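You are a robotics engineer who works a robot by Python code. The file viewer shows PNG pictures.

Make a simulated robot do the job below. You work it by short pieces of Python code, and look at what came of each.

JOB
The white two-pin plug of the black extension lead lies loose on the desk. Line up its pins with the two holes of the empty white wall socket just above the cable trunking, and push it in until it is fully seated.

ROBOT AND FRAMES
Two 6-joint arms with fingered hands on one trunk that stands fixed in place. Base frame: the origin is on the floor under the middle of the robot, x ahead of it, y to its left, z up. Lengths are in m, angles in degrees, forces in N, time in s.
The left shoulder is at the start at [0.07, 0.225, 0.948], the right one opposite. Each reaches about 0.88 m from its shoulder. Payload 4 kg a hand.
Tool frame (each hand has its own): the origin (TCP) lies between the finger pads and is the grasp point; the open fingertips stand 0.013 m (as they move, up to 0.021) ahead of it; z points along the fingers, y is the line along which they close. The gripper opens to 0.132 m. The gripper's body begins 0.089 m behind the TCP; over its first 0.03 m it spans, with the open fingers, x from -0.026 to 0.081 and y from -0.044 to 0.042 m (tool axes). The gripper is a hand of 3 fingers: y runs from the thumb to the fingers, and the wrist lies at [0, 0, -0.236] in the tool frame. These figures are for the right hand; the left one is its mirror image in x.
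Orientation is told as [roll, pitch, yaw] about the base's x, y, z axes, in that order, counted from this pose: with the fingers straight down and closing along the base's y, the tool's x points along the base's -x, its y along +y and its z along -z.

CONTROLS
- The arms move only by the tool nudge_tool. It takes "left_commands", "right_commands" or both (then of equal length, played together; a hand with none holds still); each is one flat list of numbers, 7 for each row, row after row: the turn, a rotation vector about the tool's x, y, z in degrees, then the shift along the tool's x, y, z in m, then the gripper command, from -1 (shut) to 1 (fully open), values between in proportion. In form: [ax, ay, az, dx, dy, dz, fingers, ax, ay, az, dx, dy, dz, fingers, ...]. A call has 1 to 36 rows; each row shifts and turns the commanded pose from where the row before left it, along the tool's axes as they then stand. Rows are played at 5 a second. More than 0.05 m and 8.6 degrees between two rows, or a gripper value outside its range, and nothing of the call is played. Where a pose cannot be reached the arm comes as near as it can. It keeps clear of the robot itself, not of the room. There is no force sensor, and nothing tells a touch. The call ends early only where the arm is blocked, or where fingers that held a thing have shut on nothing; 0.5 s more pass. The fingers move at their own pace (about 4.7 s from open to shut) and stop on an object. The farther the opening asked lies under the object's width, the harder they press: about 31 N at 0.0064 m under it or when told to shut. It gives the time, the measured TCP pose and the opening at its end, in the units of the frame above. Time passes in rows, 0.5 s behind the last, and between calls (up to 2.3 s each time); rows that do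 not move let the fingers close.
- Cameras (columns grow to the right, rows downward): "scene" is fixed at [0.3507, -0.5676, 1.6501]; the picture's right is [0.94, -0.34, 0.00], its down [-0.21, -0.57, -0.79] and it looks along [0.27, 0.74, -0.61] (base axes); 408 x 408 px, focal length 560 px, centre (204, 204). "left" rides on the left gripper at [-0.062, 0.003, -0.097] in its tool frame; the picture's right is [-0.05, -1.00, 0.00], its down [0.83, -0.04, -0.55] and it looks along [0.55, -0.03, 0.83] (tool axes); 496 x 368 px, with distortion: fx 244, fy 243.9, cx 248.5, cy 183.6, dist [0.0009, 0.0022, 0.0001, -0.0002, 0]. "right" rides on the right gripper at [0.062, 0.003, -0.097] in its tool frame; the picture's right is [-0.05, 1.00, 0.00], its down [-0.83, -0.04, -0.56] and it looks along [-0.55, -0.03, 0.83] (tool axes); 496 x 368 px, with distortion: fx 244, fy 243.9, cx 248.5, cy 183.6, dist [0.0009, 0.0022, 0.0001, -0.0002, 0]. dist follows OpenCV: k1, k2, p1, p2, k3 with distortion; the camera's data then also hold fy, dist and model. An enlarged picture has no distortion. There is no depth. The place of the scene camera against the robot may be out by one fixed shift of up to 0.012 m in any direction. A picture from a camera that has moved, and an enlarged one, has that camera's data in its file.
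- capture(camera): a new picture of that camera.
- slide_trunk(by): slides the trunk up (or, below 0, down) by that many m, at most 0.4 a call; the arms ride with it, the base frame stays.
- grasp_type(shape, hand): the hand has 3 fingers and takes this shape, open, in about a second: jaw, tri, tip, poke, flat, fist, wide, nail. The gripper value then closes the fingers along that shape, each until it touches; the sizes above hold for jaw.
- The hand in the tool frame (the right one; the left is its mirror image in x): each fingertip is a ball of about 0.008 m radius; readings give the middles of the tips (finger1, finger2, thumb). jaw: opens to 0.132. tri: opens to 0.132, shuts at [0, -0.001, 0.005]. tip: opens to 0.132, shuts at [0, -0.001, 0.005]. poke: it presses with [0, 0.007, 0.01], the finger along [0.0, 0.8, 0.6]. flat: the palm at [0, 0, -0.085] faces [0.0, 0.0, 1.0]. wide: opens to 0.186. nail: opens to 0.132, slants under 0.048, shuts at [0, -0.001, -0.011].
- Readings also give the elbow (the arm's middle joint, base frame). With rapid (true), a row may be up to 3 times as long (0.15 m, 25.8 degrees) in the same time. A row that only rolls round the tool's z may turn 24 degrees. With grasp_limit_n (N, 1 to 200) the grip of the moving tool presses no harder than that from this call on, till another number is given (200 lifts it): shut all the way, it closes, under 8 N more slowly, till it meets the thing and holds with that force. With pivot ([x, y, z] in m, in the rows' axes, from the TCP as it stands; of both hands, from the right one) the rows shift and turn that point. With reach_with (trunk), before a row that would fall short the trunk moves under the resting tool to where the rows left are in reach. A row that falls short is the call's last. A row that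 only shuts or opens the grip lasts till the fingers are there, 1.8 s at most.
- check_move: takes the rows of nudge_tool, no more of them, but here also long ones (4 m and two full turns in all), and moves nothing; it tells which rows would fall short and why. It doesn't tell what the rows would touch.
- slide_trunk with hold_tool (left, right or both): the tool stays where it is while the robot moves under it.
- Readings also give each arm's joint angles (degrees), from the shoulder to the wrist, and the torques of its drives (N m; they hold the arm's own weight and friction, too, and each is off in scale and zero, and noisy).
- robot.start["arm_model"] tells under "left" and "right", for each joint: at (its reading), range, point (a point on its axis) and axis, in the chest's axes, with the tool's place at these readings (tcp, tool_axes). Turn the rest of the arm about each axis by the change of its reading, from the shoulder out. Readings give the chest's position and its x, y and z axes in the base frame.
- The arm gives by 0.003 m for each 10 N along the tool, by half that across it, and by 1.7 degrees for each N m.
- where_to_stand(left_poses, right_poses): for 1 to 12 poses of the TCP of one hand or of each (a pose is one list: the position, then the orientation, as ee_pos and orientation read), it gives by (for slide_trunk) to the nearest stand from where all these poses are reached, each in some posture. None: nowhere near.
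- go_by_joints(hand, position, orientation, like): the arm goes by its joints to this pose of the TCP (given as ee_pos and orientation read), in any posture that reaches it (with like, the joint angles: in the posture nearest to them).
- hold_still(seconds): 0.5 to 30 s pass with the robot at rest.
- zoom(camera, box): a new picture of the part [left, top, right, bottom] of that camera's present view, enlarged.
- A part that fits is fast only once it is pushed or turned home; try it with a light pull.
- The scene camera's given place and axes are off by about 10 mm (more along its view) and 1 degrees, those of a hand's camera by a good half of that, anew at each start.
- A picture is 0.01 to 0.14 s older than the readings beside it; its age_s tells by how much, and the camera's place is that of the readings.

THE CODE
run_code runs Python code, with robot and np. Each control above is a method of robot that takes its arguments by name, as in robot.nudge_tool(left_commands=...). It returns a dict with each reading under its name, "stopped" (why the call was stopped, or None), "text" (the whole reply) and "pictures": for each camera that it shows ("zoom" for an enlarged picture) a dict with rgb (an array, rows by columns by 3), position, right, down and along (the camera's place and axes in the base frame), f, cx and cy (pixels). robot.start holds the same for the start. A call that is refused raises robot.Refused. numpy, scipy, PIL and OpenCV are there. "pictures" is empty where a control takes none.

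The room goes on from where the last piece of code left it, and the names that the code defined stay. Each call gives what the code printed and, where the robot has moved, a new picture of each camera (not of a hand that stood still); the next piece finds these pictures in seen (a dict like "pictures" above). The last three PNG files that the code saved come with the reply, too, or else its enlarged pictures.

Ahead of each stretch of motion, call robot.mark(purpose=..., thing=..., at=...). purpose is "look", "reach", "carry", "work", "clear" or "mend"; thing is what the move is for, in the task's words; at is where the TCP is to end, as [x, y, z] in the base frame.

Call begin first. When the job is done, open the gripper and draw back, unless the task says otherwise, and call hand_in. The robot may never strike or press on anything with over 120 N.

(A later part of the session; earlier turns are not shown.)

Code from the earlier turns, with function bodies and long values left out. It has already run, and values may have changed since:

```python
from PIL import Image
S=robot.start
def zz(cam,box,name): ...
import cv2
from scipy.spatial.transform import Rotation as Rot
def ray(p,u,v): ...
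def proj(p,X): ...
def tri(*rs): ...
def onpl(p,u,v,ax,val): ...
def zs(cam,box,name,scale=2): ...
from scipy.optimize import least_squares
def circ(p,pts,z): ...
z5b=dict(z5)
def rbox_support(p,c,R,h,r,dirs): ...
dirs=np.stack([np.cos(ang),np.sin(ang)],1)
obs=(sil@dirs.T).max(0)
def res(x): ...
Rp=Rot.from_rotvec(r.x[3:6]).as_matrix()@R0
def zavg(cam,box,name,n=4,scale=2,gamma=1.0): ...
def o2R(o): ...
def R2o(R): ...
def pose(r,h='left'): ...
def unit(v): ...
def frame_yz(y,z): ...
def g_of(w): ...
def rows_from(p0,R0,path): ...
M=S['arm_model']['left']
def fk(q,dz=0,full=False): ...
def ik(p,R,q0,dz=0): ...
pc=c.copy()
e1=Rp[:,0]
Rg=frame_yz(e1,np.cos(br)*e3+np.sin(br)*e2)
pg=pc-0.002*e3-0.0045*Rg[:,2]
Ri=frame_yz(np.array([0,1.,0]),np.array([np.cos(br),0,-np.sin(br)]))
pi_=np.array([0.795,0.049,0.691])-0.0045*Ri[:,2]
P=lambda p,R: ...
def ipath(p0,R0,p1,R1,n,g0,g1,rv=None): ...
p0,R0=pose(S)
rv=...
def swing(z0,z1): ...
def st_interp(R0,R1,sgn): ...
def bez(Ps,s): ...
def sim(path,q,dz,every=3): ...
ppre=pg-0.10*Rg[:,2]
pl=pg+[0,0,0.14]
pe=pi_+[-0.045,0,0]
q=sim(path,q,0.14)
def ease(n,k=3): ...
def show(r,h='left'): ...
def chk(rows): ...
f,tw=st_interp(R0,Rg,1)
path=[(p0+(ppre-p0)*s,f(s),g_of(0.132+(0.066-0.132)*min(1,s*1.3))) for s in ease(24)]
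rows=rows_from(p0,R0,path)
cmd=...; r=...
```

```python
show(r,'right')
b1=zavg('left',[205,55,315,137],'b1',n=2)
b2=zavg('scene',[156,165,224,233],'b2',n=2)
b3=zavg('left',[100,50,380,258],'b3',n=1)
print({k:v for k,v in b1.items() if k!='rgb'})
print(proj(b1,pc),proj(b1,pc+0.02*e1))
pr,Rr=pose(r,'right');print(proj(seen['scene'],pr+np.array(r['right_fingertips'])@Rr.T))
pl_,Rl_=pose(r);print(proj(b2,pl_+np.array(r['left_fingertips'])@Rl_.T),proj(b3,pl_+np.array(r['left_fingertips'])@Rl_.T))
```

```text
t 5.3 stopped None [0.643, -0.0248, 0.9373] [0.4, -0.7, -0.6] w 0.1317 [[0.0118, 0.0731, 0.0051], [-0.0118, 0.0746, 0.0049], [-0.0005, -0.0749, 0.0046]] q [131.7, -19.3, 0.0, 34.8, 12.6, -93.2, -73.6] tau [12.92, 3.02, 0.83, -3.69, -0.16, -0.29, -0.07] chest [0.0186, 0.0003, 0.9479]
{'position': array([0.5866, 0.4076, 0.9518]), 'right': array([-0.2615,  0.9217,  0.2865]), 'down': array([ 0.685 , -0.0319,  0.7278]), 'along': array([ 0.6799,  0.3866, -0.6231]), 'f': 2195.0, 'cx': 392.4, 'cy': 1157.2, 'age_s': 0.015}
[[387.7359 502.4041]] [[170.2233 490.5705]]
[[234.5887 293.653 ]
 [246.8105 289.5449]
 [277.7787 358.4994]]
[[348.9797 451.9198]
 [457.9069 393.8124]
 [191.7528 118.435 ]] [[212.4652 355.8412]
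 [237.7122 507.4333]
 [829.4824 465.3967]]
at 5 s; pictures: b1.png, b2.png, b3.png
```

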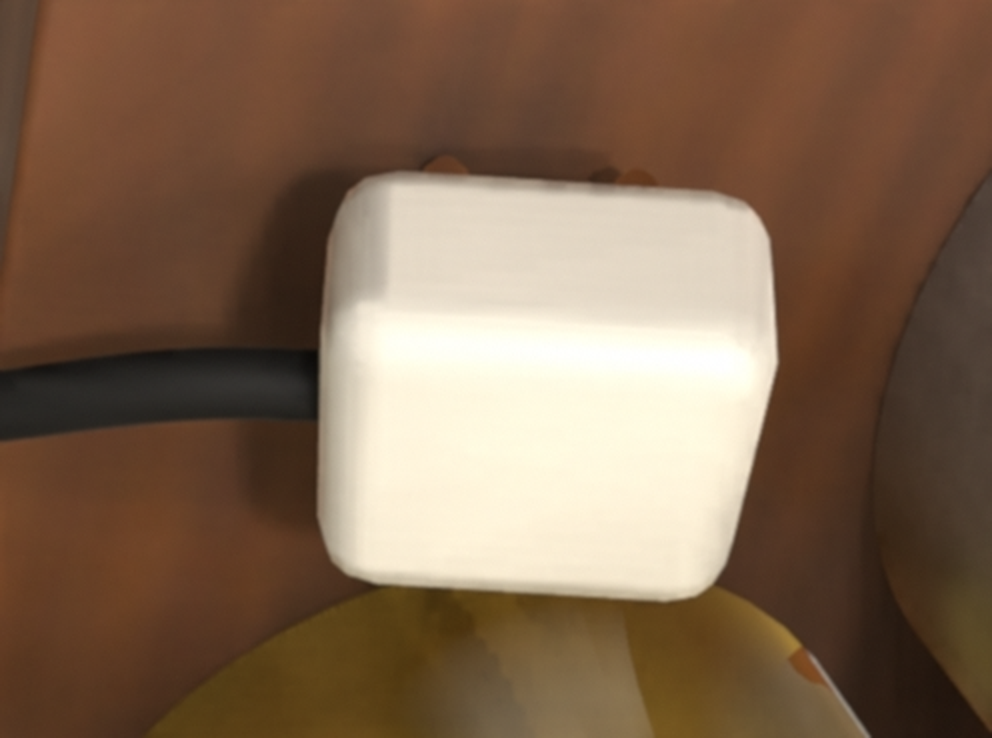

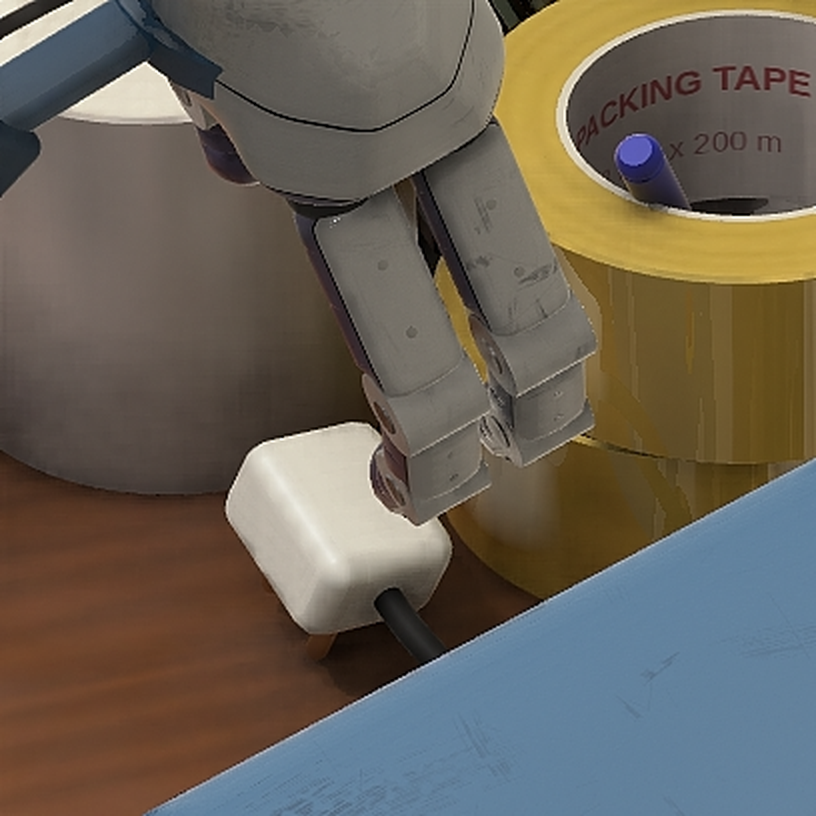

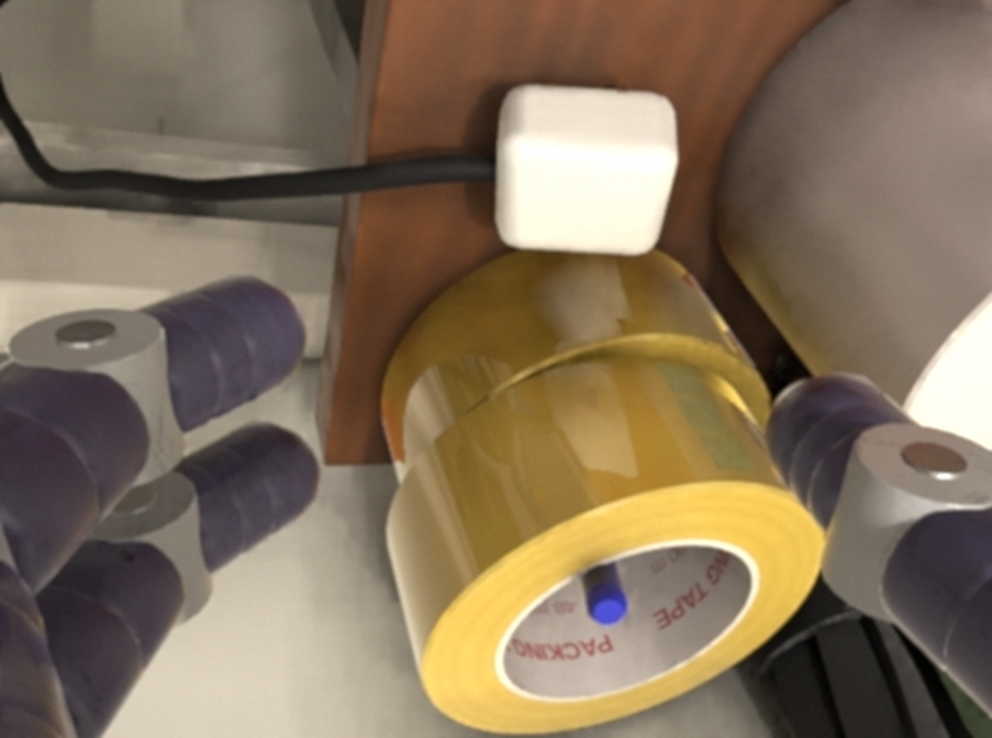

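```python
from PIL import ImageDraw
b4=zavg('left',[130,120,230,210],'b4',n=2,gamma=0.7)
b5=zavg('left',[295,135,395,215],'b5',n=2,gamma=0.7)
def sph_outline(p,X,rad):
    o=np.array(p['position']);d=X-o;D=np.linalg.norm(d);d/=D
    a=unit(np.cross(d,[0.1,0.2,1]));b_=np.cross(d,a);al=np.arcsin(rad/D)
    t=np.linspace(0,2*np.pi,60)
    return proj(p,o+np.cos(al)*d+np.sin(al)*(np.outer(np.cos(t),a)+np.outer(np.sin(t),b_)))
def draw(p,polys,name,col=(0,255,0)):
    im=Image.fromarray(p['rgb']);d=ImageDraw.Draw(im)
    for q in polys: d.line([tuple(x) for x in q],fill=col,width=1)
    im.save(name+'.png')
tips=pl_+np.array(r['left_fingertips'])@Rl_.T
draw(b4,[sph_outline(b4,X,0.008) for X in tips],'b4');draw(b5,[sph_outline(b5,X,0.008) for X in tips],'b5')
r1=r
```

```text
at 5 s; pictures: b4.png, b5.png
```

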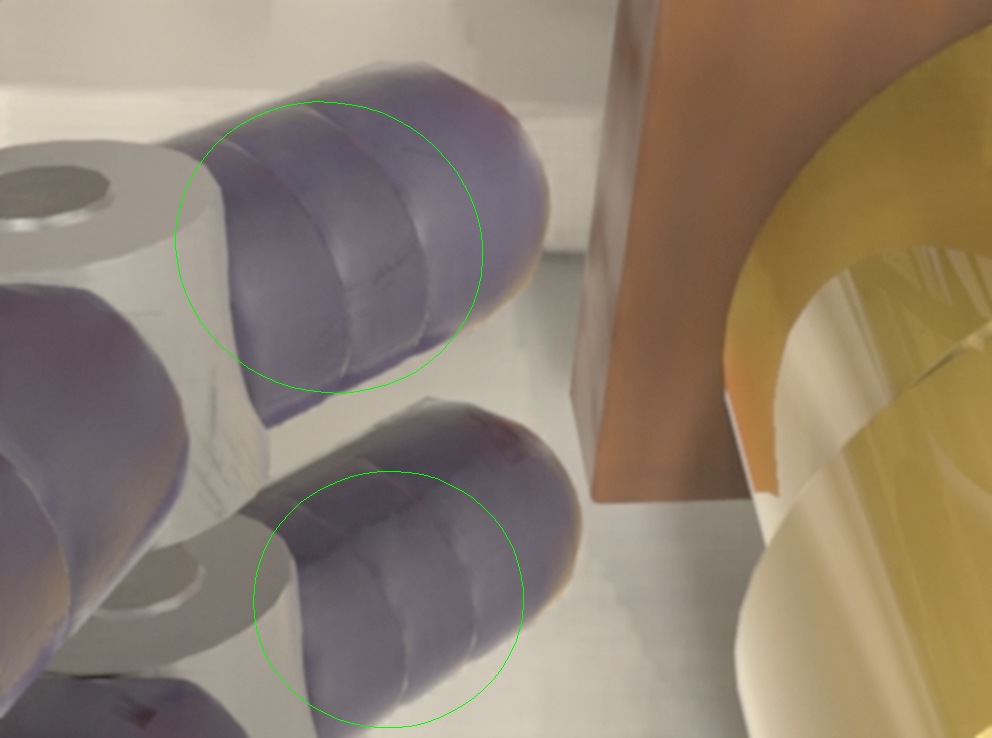

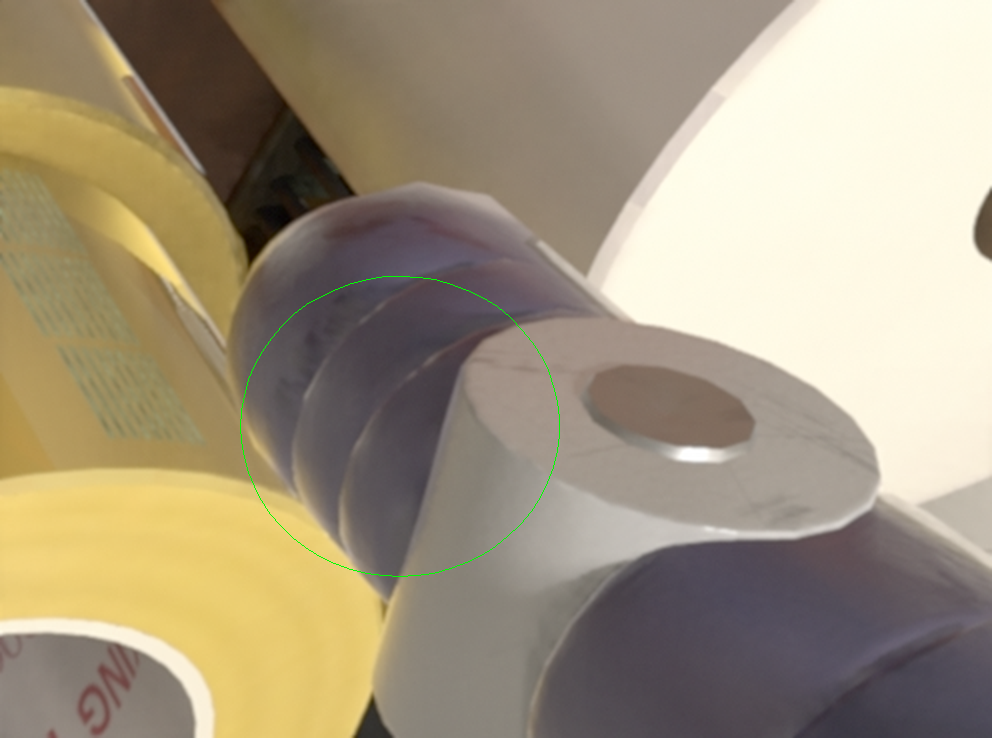

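```python
def corr(p,x,Rt=None):
    # x: shift(3), rotvec(3), in tool axes (Rt) or base axes
    Rt=np.eye(3) if Rt is None else Rt
    q=dict(p);q['position']=np.array(p['position'])+Rt@x[:3];D=Rot.from_rotvec(Rt@x[3:6]).as_matrix()
    for k in('right','down','along'): q[k]=D@np.array(p[k])
    return q
def ball_res(p,pts,X,rad):
    return [np.linalg.norm(np.cross(X-o,d))-rad for o,d in (ray(p,*uv) for uv in pts)]
F1=[(420,64),(470,88),(515,120),(540,162),(550,205),(543,250),(525,285),(480,322)]
F2=[(470,403),(515,420),(555,452),(577,495),(582,530),(572,575),(540,610)]
TH=[(410,184),(350,197),(300,219),(260,255),(235,305),(228,350),(236,395)]
tipsT=np.array([[-0.012,0.0411,0.0048],[0.012,0.0411,0.0048],[0,-0.042,0.004]])
p1,R1=pose(r1);tips=p1+tipsT@R1.T
def tipres(x,rf=0.008,rt=0.0088):
    return np.r_[ball_res(corr(b4,x,R1),F1,tips[0],rf),ball_res(corr(b4,x,R1),F2,tips[1],rf),ball_res(corr(b5,x,R1),TH,tips[2],rt)]/0.0005
rr=least_squares(lambda x:np.r_[tipres(x),x[:3]/0.0035,x[3:]/0.006],np.zeros(6));xl=rr.x;print(xl,rr.fun.round(1))
def hull_obs(p,thr=150,seed=None):
    im=p['rgb'];m=(im.min(2)>thr).astype(np.uint8)
    n,lab=cv2.connectedComponents(m);m=(lab==lab[seed[1],seed[0]]).astype(np.uint8)
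    cn=max(cv2.findContours(m,cv2.RETR_EXTERNAL,cv2.CHAIN_APPROX_NONE)[0],key=len)[:,0]+0.5
    return (cn@dirs.T).max(0)+0.5
obs1=hull_obs(b1,115,(550,450))
def plug_res(x):
    c=x[:3];R=Rot.from_rotvec(x[3:6]).as_matrix()@Rp;h=x[6:9];rad=x[9];L=x[10]
    sc=corr(z5b,x[11:17]);lc=corr(b1,xl,R1)
    t1=c+R@[0.0095,0,h[2]+L];t2=c+R@[-0.0095,0,h[2]+L]
    return np.r_[(rbox_support(sc,c,R,h,rad,dirs)-obs)/3,(rbox_support(lc,c,R,h,rad,dirs)-obs1)/3,
      (proj(sc,t1)[0]-[369,650])/2,(proj(sc,t2)[0]-[282,517])/4,(proj(lc,t1)[0]-[445,178])/2,(proj(lc,t2)[0]-[635,191])/2,
      x[11:14]/0.01,x[14:17]/0.012]
rr=least_squares(plug_res,np.r_[pc,0,0,0,0.02,0.017,0.012,0.006,0.0165,np.zeros(6)],x_scale=0.01)
x=rr.x;print(x,np.sqrt(np.mean(rr.fun[:180]**2))*3,rr.fun[180:].round(1))
Rp2=Rot.from_rotvec(x[3:6]).as_matrix()@Rp;print(Rp2.T);print('in tool',R1.T@(x[:3]-p1),(R1.T@Rp2).T)
print('pin tips',[x[:3]+Rp2@[s*0.0095,0,x[8]+x[10]] for s in(1,-1)]);xp=x.copy()
```

```text
[-0.0004  0.0018 -0.0079  0.001   0.0035  0.0054] [-0.5 -1.3 -0.6 -0.2  0.2  0.5  0.7  0.7  0.9  0.4  0.3  0.1 -0.  -0.2 -1.1  0.8  0.   0.   0.1 -0.1 -0.1 -0.2 -0.1  0.5 -2.2  0.2  0.6  0.9]
[ 0.6732  0.4978  0.7828 -0.0062  0.0204 -0.0048  0.0197  0.0168  0.0121  0.0055  0.0165 -0.0015  0.0022  0.0033  0.0053  0.0135 -0.0021] 1.7490108721257451 [-0.1  0.4 -0.4  0.7 -0.2  0.7 -0.2  0.1 -0.1  0.2  0.3  0.4  1.1 -0.2]
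[[ 0.1992 -0.9332 -0.2992]
 [-0.9308 -0.2756  0.24  ]
 [-0.3064  0.2307 -0.9235]]
in tool [-0.0088 -0.0115  0.1063] [[-0.0118  0.9999 -0.0038]
 [-0.8743 -0.0122 -0.4853]
 [-0.4853 -0.0024  0.8743]]
pin tips [array([0.6663, 0.4955, 0.7536]), array([0.6626, 0.5132, 0.7592])]
at 5 s; pictures: none, as the robot has not moved
```

```python
def move(p1_,R1_,n,g0,g1,k=2,**kw):
    global cmd
    pa,Ra=cmd;rv=Rot.from_matrix(R1_@Ra.T).as_rotvec()
    path=[(pa+(p1_-pa)*s,Rot.from_rotvec(rv*s).as_matrix()@Ra,g0+(g1-g0)*s) for s in ease(n,k)]
    r=robot.nudge_tool(left_commands=rows_from(pa,Ra,path),**kw);show(r);cmd=(p1_,R1_)
    pm,Rm=pose(r);print('err',pm-p1_,Rot.from_matrix(Rm@R1_.T).as_rotvec(degrees=True));return r
cmd=(p1,R1)
tgt=xp[:3]-R1@[0,-0.0005,0.0075+0.021]
robot.mark(purpose='reach',thing='white two-pin plug',at=[float(v) for v in tgt])
r2=move(tgt,R1,7,g_of(0.066),g_of(0.056))
c1=zavg('left',[165,105,335,231],'c1',n=2)
c2=zavg('scene',[156,180,224,248],'c2',n=2)
```

```text
t 7.7 stopped None [0.666, 0.4862, 0.808] [-17.9, 14.1, -171.9] w 0.056 [[-0.0116, 0.0354, 0.0051], [0.0119, 0.0356, 0.0053], [0.0002, -0.0369, 0.0041]] q [134.4, 22.3, 0.0, 65.9, -38.5, -53.6, -78.2] tau [22.78, -3.46, 2.09, -4.7, -0.44, 0.53, -0.16] chest [0.0187, 0.0001, 0.9479]
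err [-0.0021 -0.0015 -0.0009] [-0.0818 -0.1128 -0.2243]
at 8 s; pictures: scene, left, c1.png, c2.png
```

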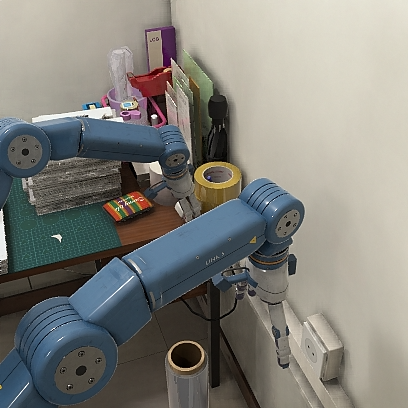

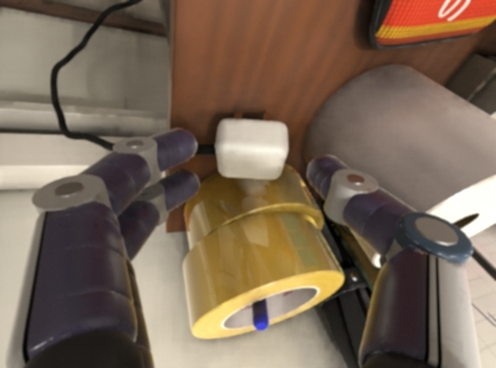

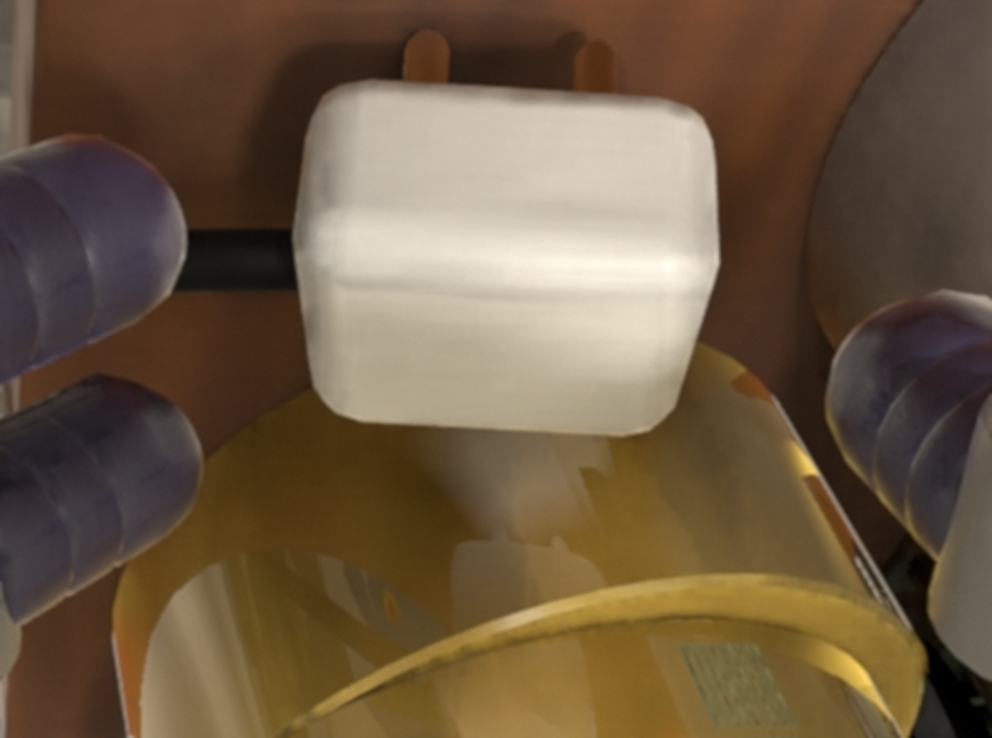

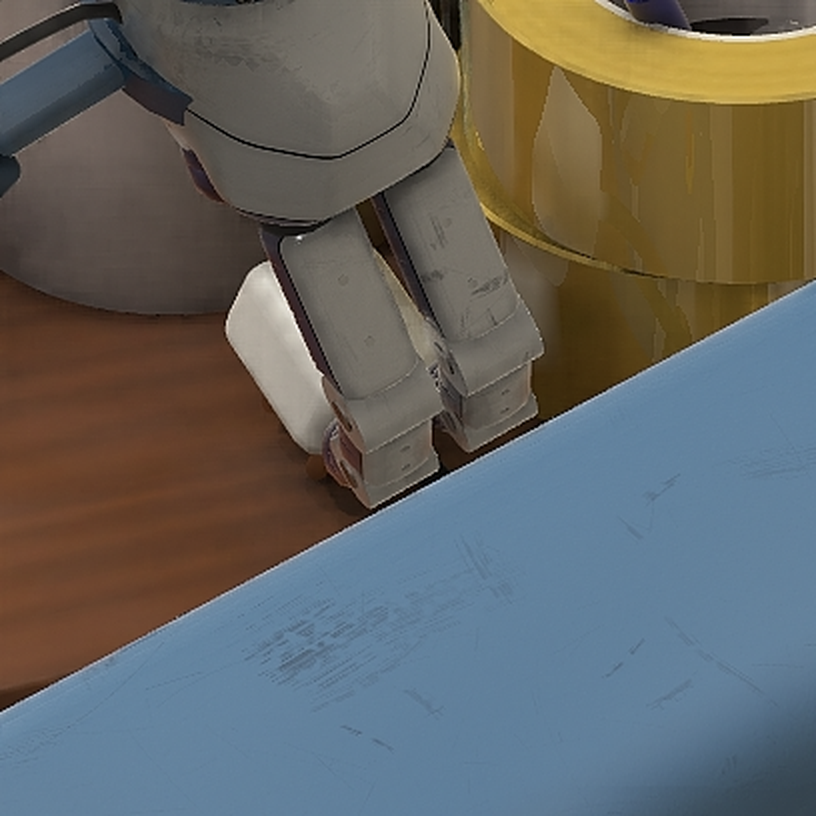

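```python
p2,R2=pose(r2)
poly2=np.array([(362,80),(385,80),(670,97),(695,107),(710,125),(716,155),(720,262),(674,405),(650,430),(630,436),(610,436),(362,423),(335,413),(314,387),(294,238),(305,145),(315,108),(335,88)],float)
obs2=(poly2@dirs.T).max(0)
G1=[(100,137),(140,158),(170,188),(184,220),(187,245),(180,275),(160,302)]
G2=[(130,379),(165,396),(190,422),(202,455),(202,480),(190,508)]
TH2=[(945,290),(895,302),(860,322),(835,352),(826,395),(832,430)]
tips2=p2+np.array([[-0.012,0.0358,0.005],[0.012,0.0358,0.005],[0,-0.0369,0.004]])@R2.T
def res_all(x):
    c=x[:3];R=Rot.from_rotvec(x[3:6]).as_matrix()@Rp;h=x[6:9];rad=x[9];L=x[10];xl=x[17:23]
    sc=corr(z5b,x[11:17]);lc=corr(b1,xl,R1);l2=corr(c1,xl,R2);s=x[23]
    t1=c+R@[s,0,h[2]+L];t2=c+R@[-s,0,h[2]+L]
    return np.r_[(rbox_support(sc,c,R,h,rad,dirs)-obs)/5,(rbox_support(lc,c,R,h,rad,dirs)-obs1)/5,(rbox_support(l2,c,R,h,rad,dirs)-obs2)/5,
      (proj(sc,t1)[0]-[369,650])/2,(proj(sc,t2)[0]-[282,517])/4,(proj(lc,t1)[0]-[445,178])/3,(proj(lc,t2)[0]-[635,191])/3,
      (proj(l2,t1)[0]-[428,51])/2,(proj(l2,t2)[0]-[596,60])/2,
      x[11:14]/0.01,x[14:17]/0.012,xl[:3]/0.004,xl[3:]/0.007,(s-0.0095)/0.0003,
      tipres(xl)/1.5,np.r_[ball_res(l2,G1,tips2[0],0.008),ball_res(l2,G2,tips2[1],0.008),ball_res(l2,TH2,tips2[2],0.0088)]/0.00075]
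rr=least_squares(res_all,np.r_[xp,xl,0.0095],x_scale=0.01);x=rr.x
print(x,np.sqrt(np.mean(rr.fun[:270]**2))*5,rr.fun[270:].round(1))
Rp2=Rot.from_rotvec(x[3:6]).as_matrix()@Rp;print('in tool',R2.T@(x[:3]-p2),(R2.T@Rp2).T);xa=x.copy();xl=x[17:23];xs=x[11:17]
# scene cross-check of the lateral place: screws on the fingers' backs lie at x=-+0.012
sc2=corr(c2,xs)
for uv in [(405,457),(504,400.5)]:
    o,d=ray(sc2,*uv);o=R2.T@(o-p2);d=R2.T@d
    print([ (o+d*(y-o[1])/d[1]).round(4) for y in (0.06,0.07)])
L2=corr(seen['left'],xl,R2)
for a,b_ in [((135,144.5),(349,473)),((69,188.5),(341,421))]:
    X,e=tri(ray(L2,*a),ray(sc2,*b_));print(R2.T@(X-p2),e)
```

```text
[ 0.6715  0.4962  0.7829 -0.001   0.0214 -0.0009  0.0198  0.0169  0.0121  0.0057  0.0165  0.0015  0.0039  0.0012  0.0048  0.0145  0.0005  0.001   0.0025
 -0.0084 -0.0008 -0.0101  0.0037  0.0094] 1.7369618989444153 [-0.5  0.4 -0.5  0.6  0.4  0.8  0.3  0.5 -0.7 -0.1 -0.4  0.1  0.1  0.4  0.1  0.4  1.2  0.   0.3  0.6 -2.1 -0.1 -1.4  0.5 -0.2 -0.4 -1.3 -1.1 -1.1 -0.9 -0.7
 -0.4 -0.1  0.9  0.2 -0.2 -0.7 -0.9 -1.1 -1.6  1.   0.8  1.   1.2  1.2  1.1  0.8 -0.6 -0.5  0.2  0.8  1.2  1.5  1.4  0.4  0.4  0.7  0.9  1.   0.7  0.7 -0.9
 -1.4 -1.5 -1.7 -1.3]
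in tool [ 0.0005 -0.0007  0.0275] [[-0.0069  1.      0.0049]
 [-0.8725 -0.0036 -0.4886]
 [-0.4885 -0.0076  0.8725]]
[array([-0.0126,  0.06  , -0.0313]), array([-0.0164,  0.07  , -0.0506])]
[array([ 0.0102,  0.06  , -0.0314]), array([ 0.0061,  0.07  , -0.0507])]
[-0.02    0.0479 -0.0144] [0.0005, 0.0005]
[-0.0212  0.0539 -0.0473] [0.001, 0.001]
at 8 s; pictures: none, as the robot has not moved
```

```python
def rel(dp,n,g0,g1=None,rv=(0,0,0),k=1,**kw):
    # dp, rv in base axes
    global last
    g1=g0 if g1 is None else g1
    pa,Ra=pose(last);rv=np.radians(rv);dp=np.array(dp,float)
    path=[(pa+dp*s,Rot.from_rotvec(rv*s).as_matrix()@Ra,g0+(g1-g0)*s) for s in ease(n,k)]
    last=robot.nudge_tool(left_commands=rows_from(pa,Ra,path),**kw);show(last)
    pm,Rm=pose(last);print('moved',pm-pa,'asked',dp,'turn',Rot.from_matrix(Rm@Ra.T).as_rotvec(degrees=True));return last
last=r2
dp=R2@[0.0012,0,0.020]
robot.mark(purpose='reach',thing='white two-pin plug',at=[float(v) for v in p2+dp])
r3=rel(dp,4,g_of(0.056))
p3,R3=pose(r3);off=R3.T@(xa[:3]-p3);print('plug in tool',off)
d1=zavg('left',[165,105,335,231],'d1',n=1)
if abs(off[0]+0.0007)<0.0013 and abs(off[2]-0.0075)<0.002:
    last=robot.nudge_tool(left_commands=[0,0,0,0,0,0,-1]);show(last);r4=last
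    d2=zavg('left',[165,105,335,231],'d2',n=2)
    d3=zavg('scene',[156,180,224,248],'d3',n=1)
```

```text
t 8.8 stopped None [0.6714, 0.4943, 0.792] [-17.9, 14.1, -171.9] w 0.056 [[-0.0116, 0.0354, 0.0051], [0.0119, 0.0356, 0.0053], [0.0002, -0.0369, 0.0041]] q [131.7, 22.8, 0.0, 64.0, -38.1, -52.4, -78.8] tau [23.36, -3.49, 2.61, -4.97, -0.49, 0.36, -0.1] chest [0.0188, 0.0002, 0.9479]
moved [ 0.0054  0.0081 -0.016 ] asked [ 0.0049  0.0069 -0.0182] turn [0. 0. 0.]
plug in tool [-0.0019  0.001   0.009 ]
t 10.4 stopped None [0.6714, 0.4941, 0.7919] [-17.9, 14.1, -171.9] w 0.0345 [[-0.0118, 0.0248, 0.0052], [0.0119, 0.0249, 0.0055], [-0.0005, -0.0265, 0.0034]] q [131.7, 22.8, 0.0, 64.1, -38.1, -52.3, -78.8] tau [23.33, -3.33, 2.84, -4.91, -0.47, 0.43, -0.13] chest [0.0188, 0.0002, 0.9479]
at 10 s; pictures: scene, left, d1.png, d2.png, d3.png
```

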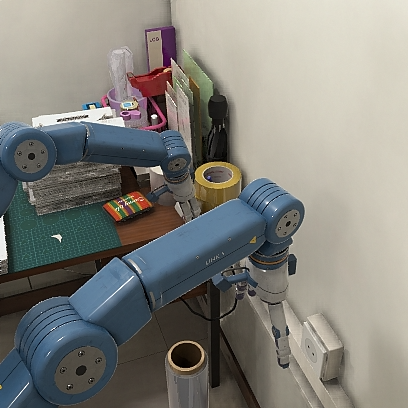

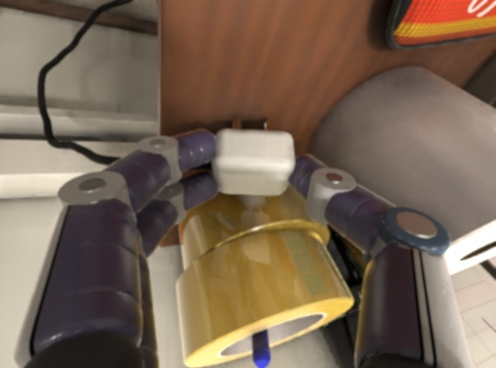

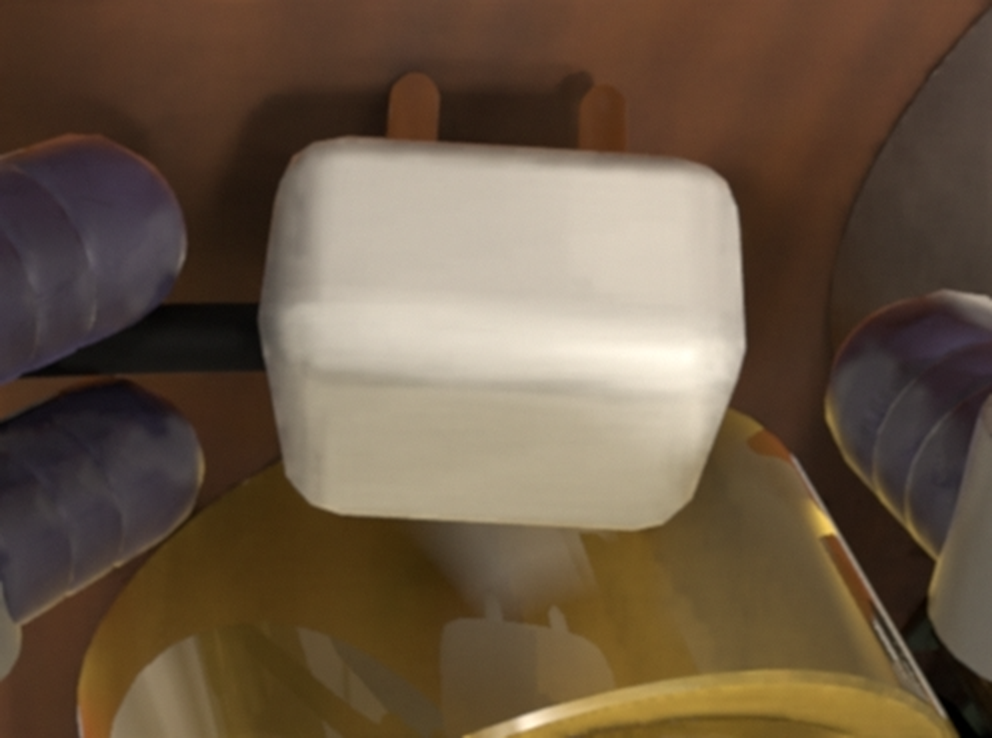

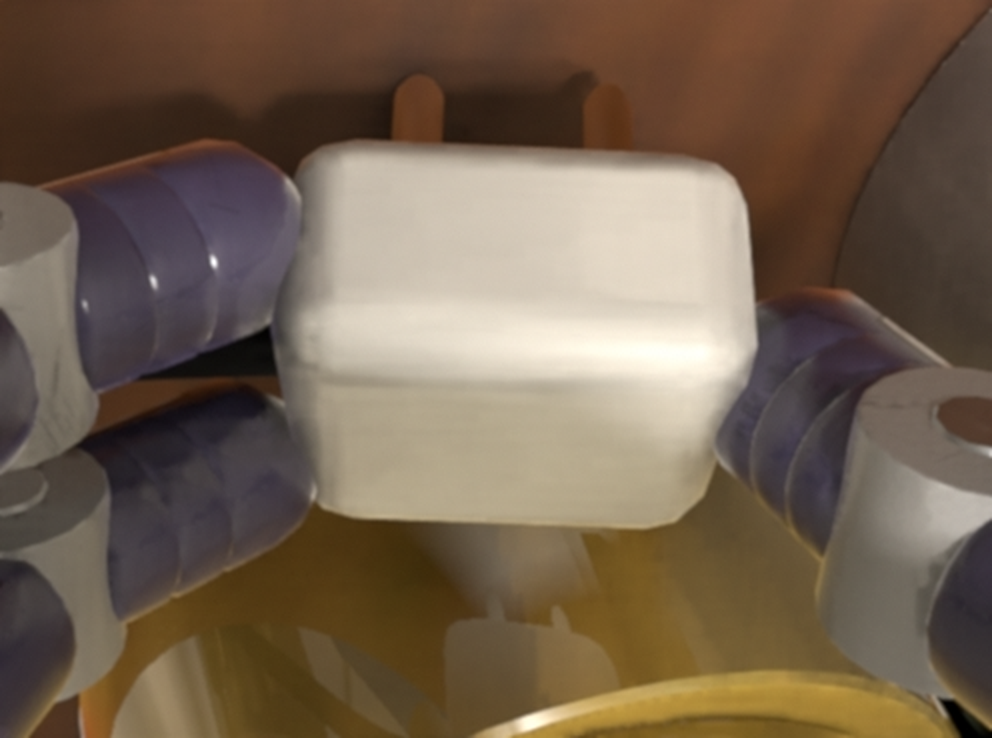

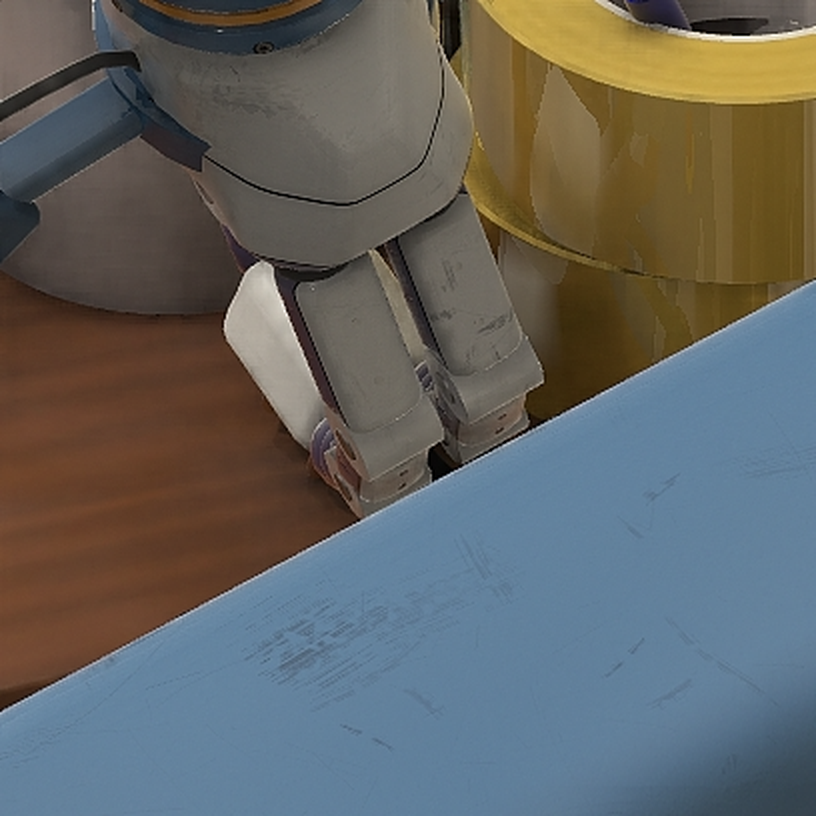

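```python
e0=zavg('right',[255,150,339,226],'e0',n=2)
ef=zavg('right',[360,110,460,200],'ef',n=1);et=zavg('right',[45,140,145,215],'et',n=1);rR0=last
p4,R4=pose(last)
robot.mark(purpose='carry',thing='white two-pin plug',at=[float(v) for v in p4+[0,0,0.15]])
last=robot.slide_trunk(by=0.15);show(last);show(last,'right');r5=last
e1_=zavg('left',[165,105,335,231],'e1',n=2)
e2_=zavg('scene',[120,120,360,360],'e2',n=1)
e3_=zavg('scene',[286,312,354,380],'e3',n=2)
```

```text
t 12.1 stopped None [0.6714, 0.4941, 0.8788] [-17.9, 14.0, -171.9] w 0.0345 [[-0.0118, 0.0248, 0.0052], [0.0119, 0.0249, 0.0055], [0.0011, -0.0252, 0.0031]] q [131.8, 22.9, 0.0, 64.6, -38.4, -52.1, -78.5] tau [24.5, -3.48, 2.01, -5.68, -0.34, 0.43, -0.15] chest [0.0201, 0.0002, 1.0358]
t 12.1 stopped None [0.645, -0.025, 1.0241] [0.3, -0.7, -0.7] w 0.1317 [[0.0118, 0.0731, 0.0051], [-0.0118, 0.0746, 0.0049], [-0.0005, -0.0749, 0.0046]] q [132.1, -19.4, 0.0, 35.6, 12.8, -92.7, -73.6] tau [13.33, 3.12, -0.03, -3.67, -0.2, -0.5, -0.09] chest [0.0201, 0.0002, 1.0358]
at 12 s; pictures: scene, right, left, e1.png, e2.png, e3.png
```

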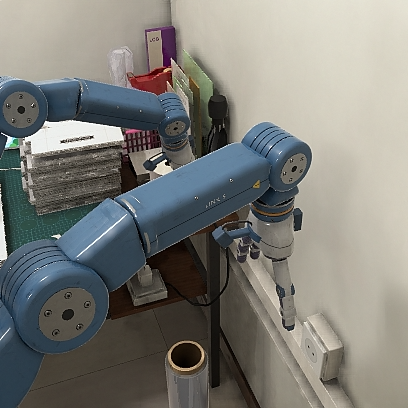

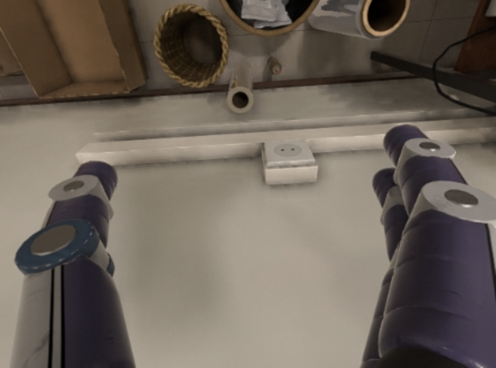

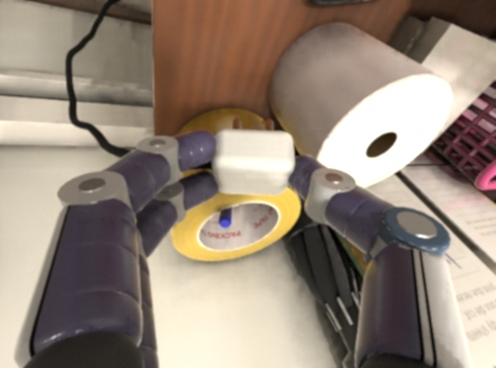

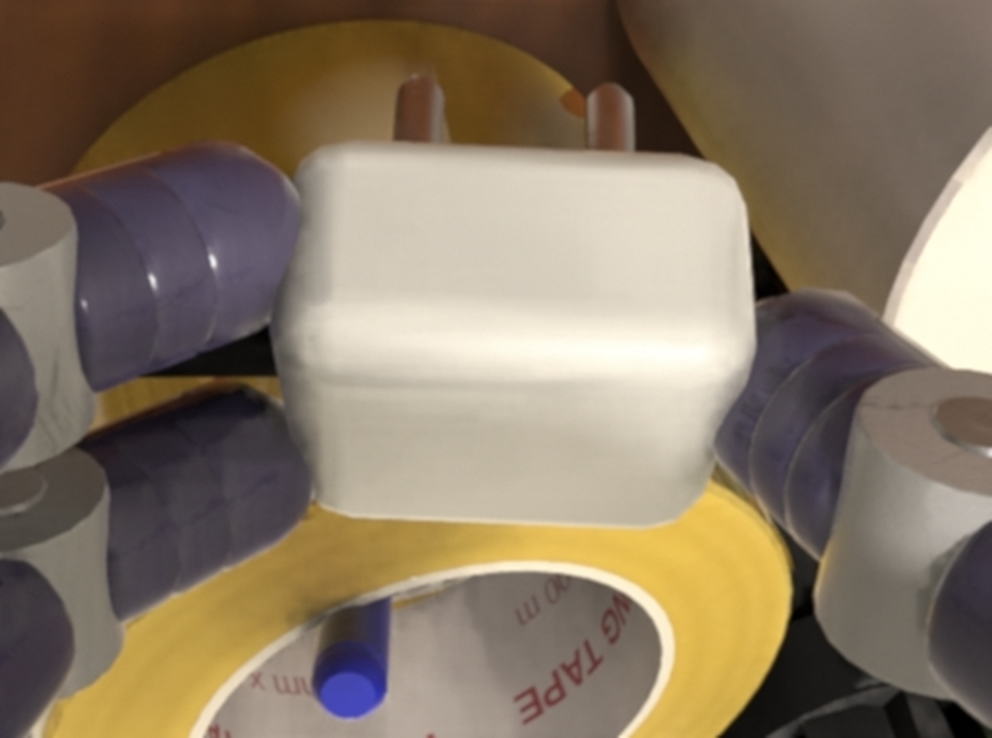

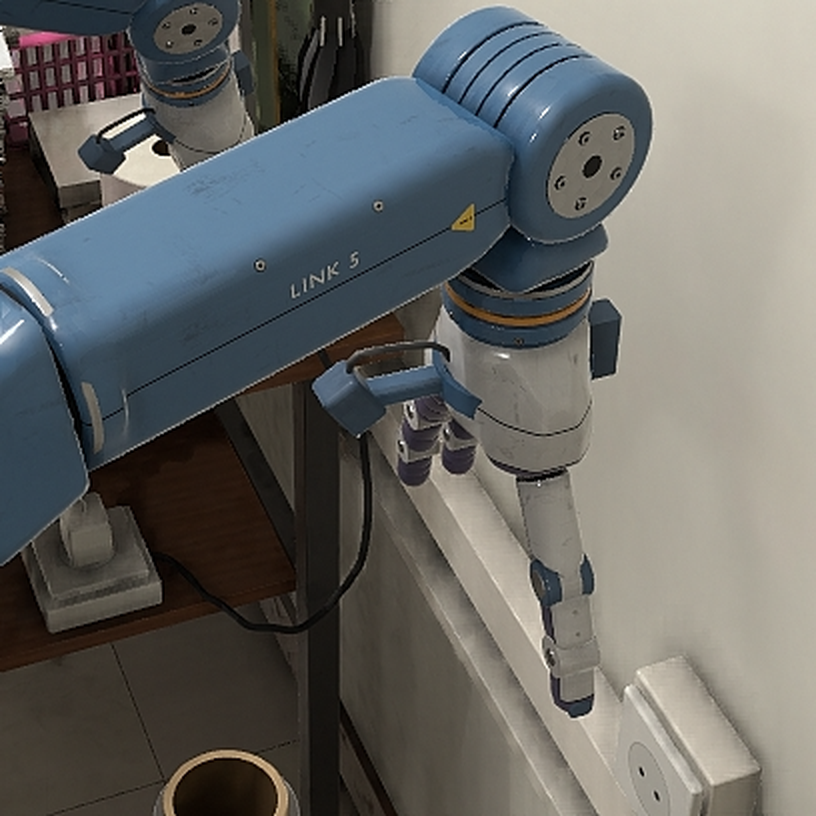

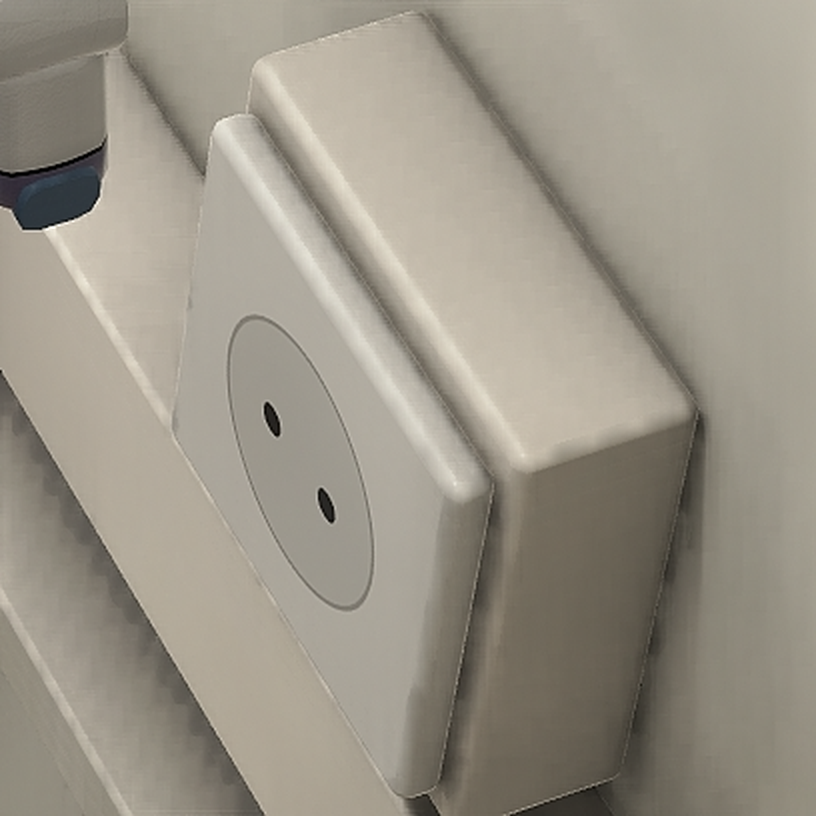

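```python
print(r5['text'])
e4=zavg('right',[247,125,331,187],'e4',n=2)
def holes(p,thr=60,roi=None,amin=80):
    g=p['rgb'].astype(float).mean(2);m=(g<thr).astype(np.uint8)
    n,lab,st,cen=cv2.connectedComponentsWithStats(m)
    out=[(cen[i]+0.5,st[i,4]) for i in range(1,n) if amin<st[i,4]<6000 and (roi is None or (roi[0]<cen[i][0]<roi[2] and roi[1]<cen[i][1]<roi[3]))]
    return out
print(holes(e3_,80,(200,300,400,600)),holes(e0,70,(300,150,700,400)),holes(e4,80,(300,150,700,450)))
```

```text
clock: 12.1
left_ee_pos: [0.6714, 0.4941, 0.8788]
left_orientation: [-17.9, 14.0, -171.9]
left_gripper_width: 0.0345
left_shape: jaw
left_fingertips: [[-0.0118, 0.0248, 0.0052], [0.0119, 0.0249, 0.0055], [0.0011, -0.0252, 0.0031]]
left_joint angles: [131.8, 22.9, 0.0, 64.6, -38.4, -52.1, -78.5]
left_joint torques: [24.5, -3.48, 2.01, -5.68, -0.34, 0.43, -0.15]
left_elbow: [0.3099, 0.3481, 1.2134]
right_ee_pos: [0.645, -0.025, 1.0241]
right_orientation: [0.3, -0.7, -0.7]
right_gripper_width: 0.1317
right_shape: jaw
right_fingertips: [[0.0118, 0.0731, 0.0051], [-0.0118, 0.0746, 0.0049], [-0.0005, -0.0749, 0.0046]]
right_joint angles: [132.1, -19.4, 0.0, 35.6, 12.8, -92.7, -73.6]
right_joint torques: [13.33, 3.12, -0.03, -3.67, -0.2, -0.5, -0.09]
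right_elbow: [0.3169, -0.1165, 1.2189]
right hand out of reach, approached as far as the arm can: row 1 (row 1: the arm would meet the robot's body; short by 0.062 m and 0.0 degrees)
trunk travel left (down, up): [-0.569, 0.271]
chest position: [0.0201, 0.0002, 1.0358]
chest axes: [[0.9998, -0.0001, -0.0199], [0.0, 1.0, -0.0003], [0.0199, 0.0003, 0.9998]]
[(array([272.1407, 419.4341]), np.int32(334)), (array([326.3047, 505.605 ]), np.int32(343))] [(array([541.9126, 247.2426]), np.int32(509)), (array([424.1304, 254.2685]), np.int32(514))] [(array([540.402 , 291.4237]), np.int32(459)), (array([419.4272, 298.9732]), np.int32(467))]
at 12 s; pictures: e4.png
```

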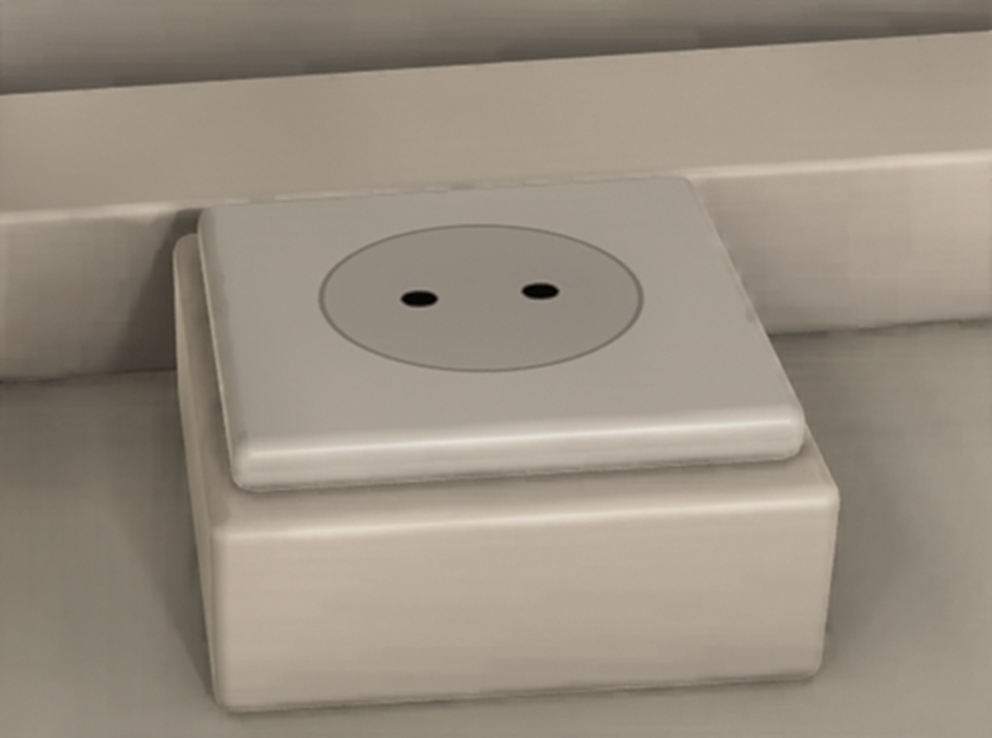

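```python
pR0,RR0=pose(rR0,'right');pR1,RR1=pose(r5,'right')
def sres(x):
    Hc=x[:3];ax=Rot.from_rotvec([x[3],0,x[4]]).apply([0,1,0]);Hs=np.array([Hc+0.0095*ax,Hc-0.0095*ax])
    xr=x[5:11];xs_=x[11:17]
    return np.r_[(proj(corr(e3_,xs_),Hs)-[[272.14,419.43],[326.3,505.6]]).ravel()/0.5,(proj(corr(e0,xr,RR0),Hs)-[[541.9,247.24],[424.13,254.27]]).ravel()/0.5,
      (proj(corr(e4,xr,RR1),Hs+x[17:20])-[[540.4,291.42],[419.43,298.97]]).ravel()/0.5,x[17:20]/0.001,xr[:3]/0.004,xr[3:]/0.007,xs_[:3]/0.01,xs_[3:]/0.012,
      (proj(corr(z5b,xs_),xa[:3])-proj(corr(z5b,xs),xa[:3]))[0]/15,x[3]/0.01]
rr=least_squares(sres,np.r_[0.81,0.05,0.69,np.zeros(17)],x_scale=0.01);print(rr.x,rr.fun.round(1),np.sqrt(np.diag(np.linalg.inv(rr.jac.T@rr.jac)))[:5]);Hc=rr.x[:3];xs2=rr.x[11:17];xr=rr.x[5:11]
# wall direction from trunking edge in the right camera
Rc=corr(seen['right'],xr,RR1);E4=corr(e4,xr,RR1)
A=onpl(E4,0,212,2,Hc[2]-0.045);B=onpl(E4,990,151,2,Hc[2]-0.045);print(A,B,np.degrees(np.arctan2(*(B-A)[:2])))
sc=corr(e2_,xs2)
for z in (0.3,0.4,0.5): print('lead anchor',onpl(sc,157,555,2,z))
# plug in hand
p5,R5=pose(r5)
p3,R3=pose(r3)
poly3=np.array([(335,137),(360,137),(690,158),(722,172),(737,198),(746,345),(693,497),(662,524),(640,529),(620,529),(340,516),(310,504),(284,473),(259,318),(278,190),(292,158),(310,144)],float)
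obs3=(poly3@dirs.T).max(0)
def pres(x):
    c=x[:3];R=Rot.from_rotvec(x[3:6]).as_matrix()@Rp2;l=corr(d1,xl,R3);h=xa[6:9]
    T=np.array([c+R@[s*xa[23],0,h[2]+xa[10]] for s in(1,-1)])
    return np.r_[(rbox_support(l,c,R,h,xa[9],dirs)-obs3)/5,(proj(l,T)-[[415,96],[603,108]]).ravel()/2]
rr=least_squares(pres,np.r_[xa[:3],0,0,0],x_scale=0.01);print(rr.x,rr.fun[-4:],np.sqrt(np.mean(rr.fun[:90]**2))*5)
cT=R3.T@(rr.x[:3]-p3);RT=R3.T@Rot.from_rotvec(rr.x[3:6]).as_matrix()@Rp2;print(cT,RT.T)
```

```text
[ 0.7929  0.0445  0.7148  0.0026  0.0026 -0.0002  0.0008 -0.0016 -0.0029 -0.0027 -0.0004 -0.0027  0.0031 -0.0005  0.0038  0.0055  0.004  -0.0004 -0.0003
 -0.0003] [ 0.1  0.3 -0.1 -0.3  0.1  0.1 -0.1 -0.1  0.1 -0.  -0.1  0.1 -0.4 -0.3 -0.3 -0.   0.2 -0.4 -0.4 -0.4 -0.1 -0.3  0.3 -0.1  0.3  0.5  0.3 -0.1 -0.2  0.3] [0.0032 0.0033 0.0036 0.0086 0.0078]
[ 0.7941 -0.0313  0.6698] [0.7943 0.1369 0.6698] 0.0764312719956937
lead anchor [0.6693 0.7251 0.3   ]
lead anchor [0.6455 0.6295 0.4   ]
lead anchor [0.6217 0.534  0.5   ]
[ 0.6721  0.4966  0.783   0.0071 -0.002   0.0022] [-0.2509 -0.0995  0.0544 -0.5479] 1.5496660855908195
[-0.0012  0.0007  0.0092] [[-0.0055  0.9999  0.012 ]
 [-0.8738  0.001  -0.4862]
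 [-0.4862 -0.0131  0.8738]]
at 12 s; pictures: none, as the robot has not moved
```

```python
cT=cT+[0,-0.0005,0]
Rf=np.array([[0,1,0],[0,0,1],[1,0,0.]]).T@RT.T
def tcp_for(gap): return Hc-np.array([0.031+gap,0,0])-Rf@cT
print(R2o(Rf),tcp_for(0.015),tcp_for(-0.019))
for dz in (0.088,0.15,0.18,0.2,0.22,0.24,0.26):
    print(dz,[ik(tcp_for(g),Rf,[90,-15,0,40,-150,-40,-100],dz)[0][[0,1,3]].round(1) for g in (0.03,0.015,0,-0.019,-0.03)])
for g in (0.03,0.02,0.015,0.01,0,-0.019,-0.03): print(g,robot.where_to_stand(left_poses=[P(tcp_for(g),Rf)])['text'])
f,tw=st_interp(R5,Rf,1);print(tw)
pe=tcp_for(0.015)
path=[(bez([p5,[0.67,0.33,0.88],[0.72,0.16,0.73],pe],s),f(s),-1) for s in ease(33)]
chk(rows_from(p5,R5,path))
print(robot.check_move(right_commands=[0,0,0,0,0,0,1])['text'])
print(robot.check_move(right_commands=[0,0,0,0,0,-0.03,1])['text'])
print(robot.check_move(right_commands=[0,0,0,0,0.01,0,1])['text'])
print(robot.check_move(right_commands=[0,0,0,0,-0.04,0,1])['text'])
```

```text
[  0.1216 -60.907    0.6447] [0.7382 0.0442 0.7183] [0.7722 0.0442 0.7183]
0.088 [array([112.9, -29.8,  86.9]), array([111.3, -28.1,  83.1]), array([109.6, -26.5,  79.2]), array([107.3, -24.7,  73.8]), array([105.9, -23.7,  70.4])]
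0.15 [array([101.4, -26.3,  78.8]), array([100. , -25. ,  74.8]), array([ 98.4, -23.7,  70.6]), array([ 96.2, -22.2,  64.8]), array([ 94.7, -21.4,  61. ])]
0.18 [array([ 95.7, -24.7,  73.8]), array([ 94.3, -23.5,  69.7]), array([ 92.6, -22.4,  65.3]), array([ 90.3, -21. ,  59. ]), array([ 88.7, -20.3,  54.9])]
0.2 [array([ 91.7, -23.6,  70.1]), array([ 90.3, -22.5,  65.8]), array([ 88.6, -21.4,  61.1]), array([ 86.1, -20.2,  54.4]), array([ 84.3, -19.5,  50. ])]
0.22 [array([ 87.7, -22.5,  65.9]), array([ 86.1, -21.5,  61.4]), array([ 84.3, -20.5,  56.4]), array([ 81.5, -19.4,  49.1]), array([ 79.5, -18.8,  44.2])]
0.24 [array([ 83.4, -21.5,  61.2]), array([ 81.8, -20.5,  56.4]), array([ 79.8, -19.7,  51. ]), array([ 76.5, -18.6,  42.7]), array([ 74. , -18. ,  36.7])]
0.26 [array([ 78.9, -20.5,  55.9]), array([ 77.1, -19.6,  50.6]), array([ 74.7, -18.8,  44.4]), array([ 70.5, -17.8,  34.2]), array([ 66.5, -17.2,  25.3])]
0.03 by: 0.1
0.02 by: 0.1
0.015 by: 0.1
0.01 by: 0.1
0 by: 0.1
-0.019 by: 0.1
-0.03 by: None
178.56762761484467
rows 33 max 6.2 0.0177
left hand would fall short: row 26, 27, 28, 29, 30, 31, 32, 33 (row 26: the arm would meet the robot's body; short by 0.015 m and 6.0 degrees; the last pose is in reach with the trunk moved by 0.1 m; with reach_with the robot looks for a place from which the rows are in reach)
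left fingertips at the last pose, as now bent (base frame): [[0.75, 0.07, 0.726], [0.738, 0.07, 0.705], [0.743, 0.02, 0.716]]
every row is in reach
right fingertips at the last pose, as now bent (base frame): [[0.631, 0.049, 1.021], [0.655, 0.049, 1.022], [0.641, -0.1, 1.021]]
right hand would fall short: row 1 (row 1: the arm is stretched; short by 0.019 m and 0.0 degrees; no clear posture reaches the last pose from here; it does with the tool turned by [10.0, -11.0, 0.0] degrees about the base axes; with reach_with the robot looks for a place from which the rows are in reach)
right fingertips at the last pose, as now bent (base frame): [[0.63, 0.049, 1.051], [0.654, 0.049, 1.052], [0.64, -0.1, 1.051]]
every row is in reach
right fingertips at the last pose, as now bent (base frame): [[0.631, 0.059, 1.021], [0.655, 0.059, 1.022], [0.641, -0.09, 1.021]]
every row is in reach
right fingertips at the last pose, as now bent (base frame): [[0.63, 0.009, 1.021], [0.654, 0.009, 1.021], [0.641, -0.14, 1.021]]
at 12 s; pictures: scene
```

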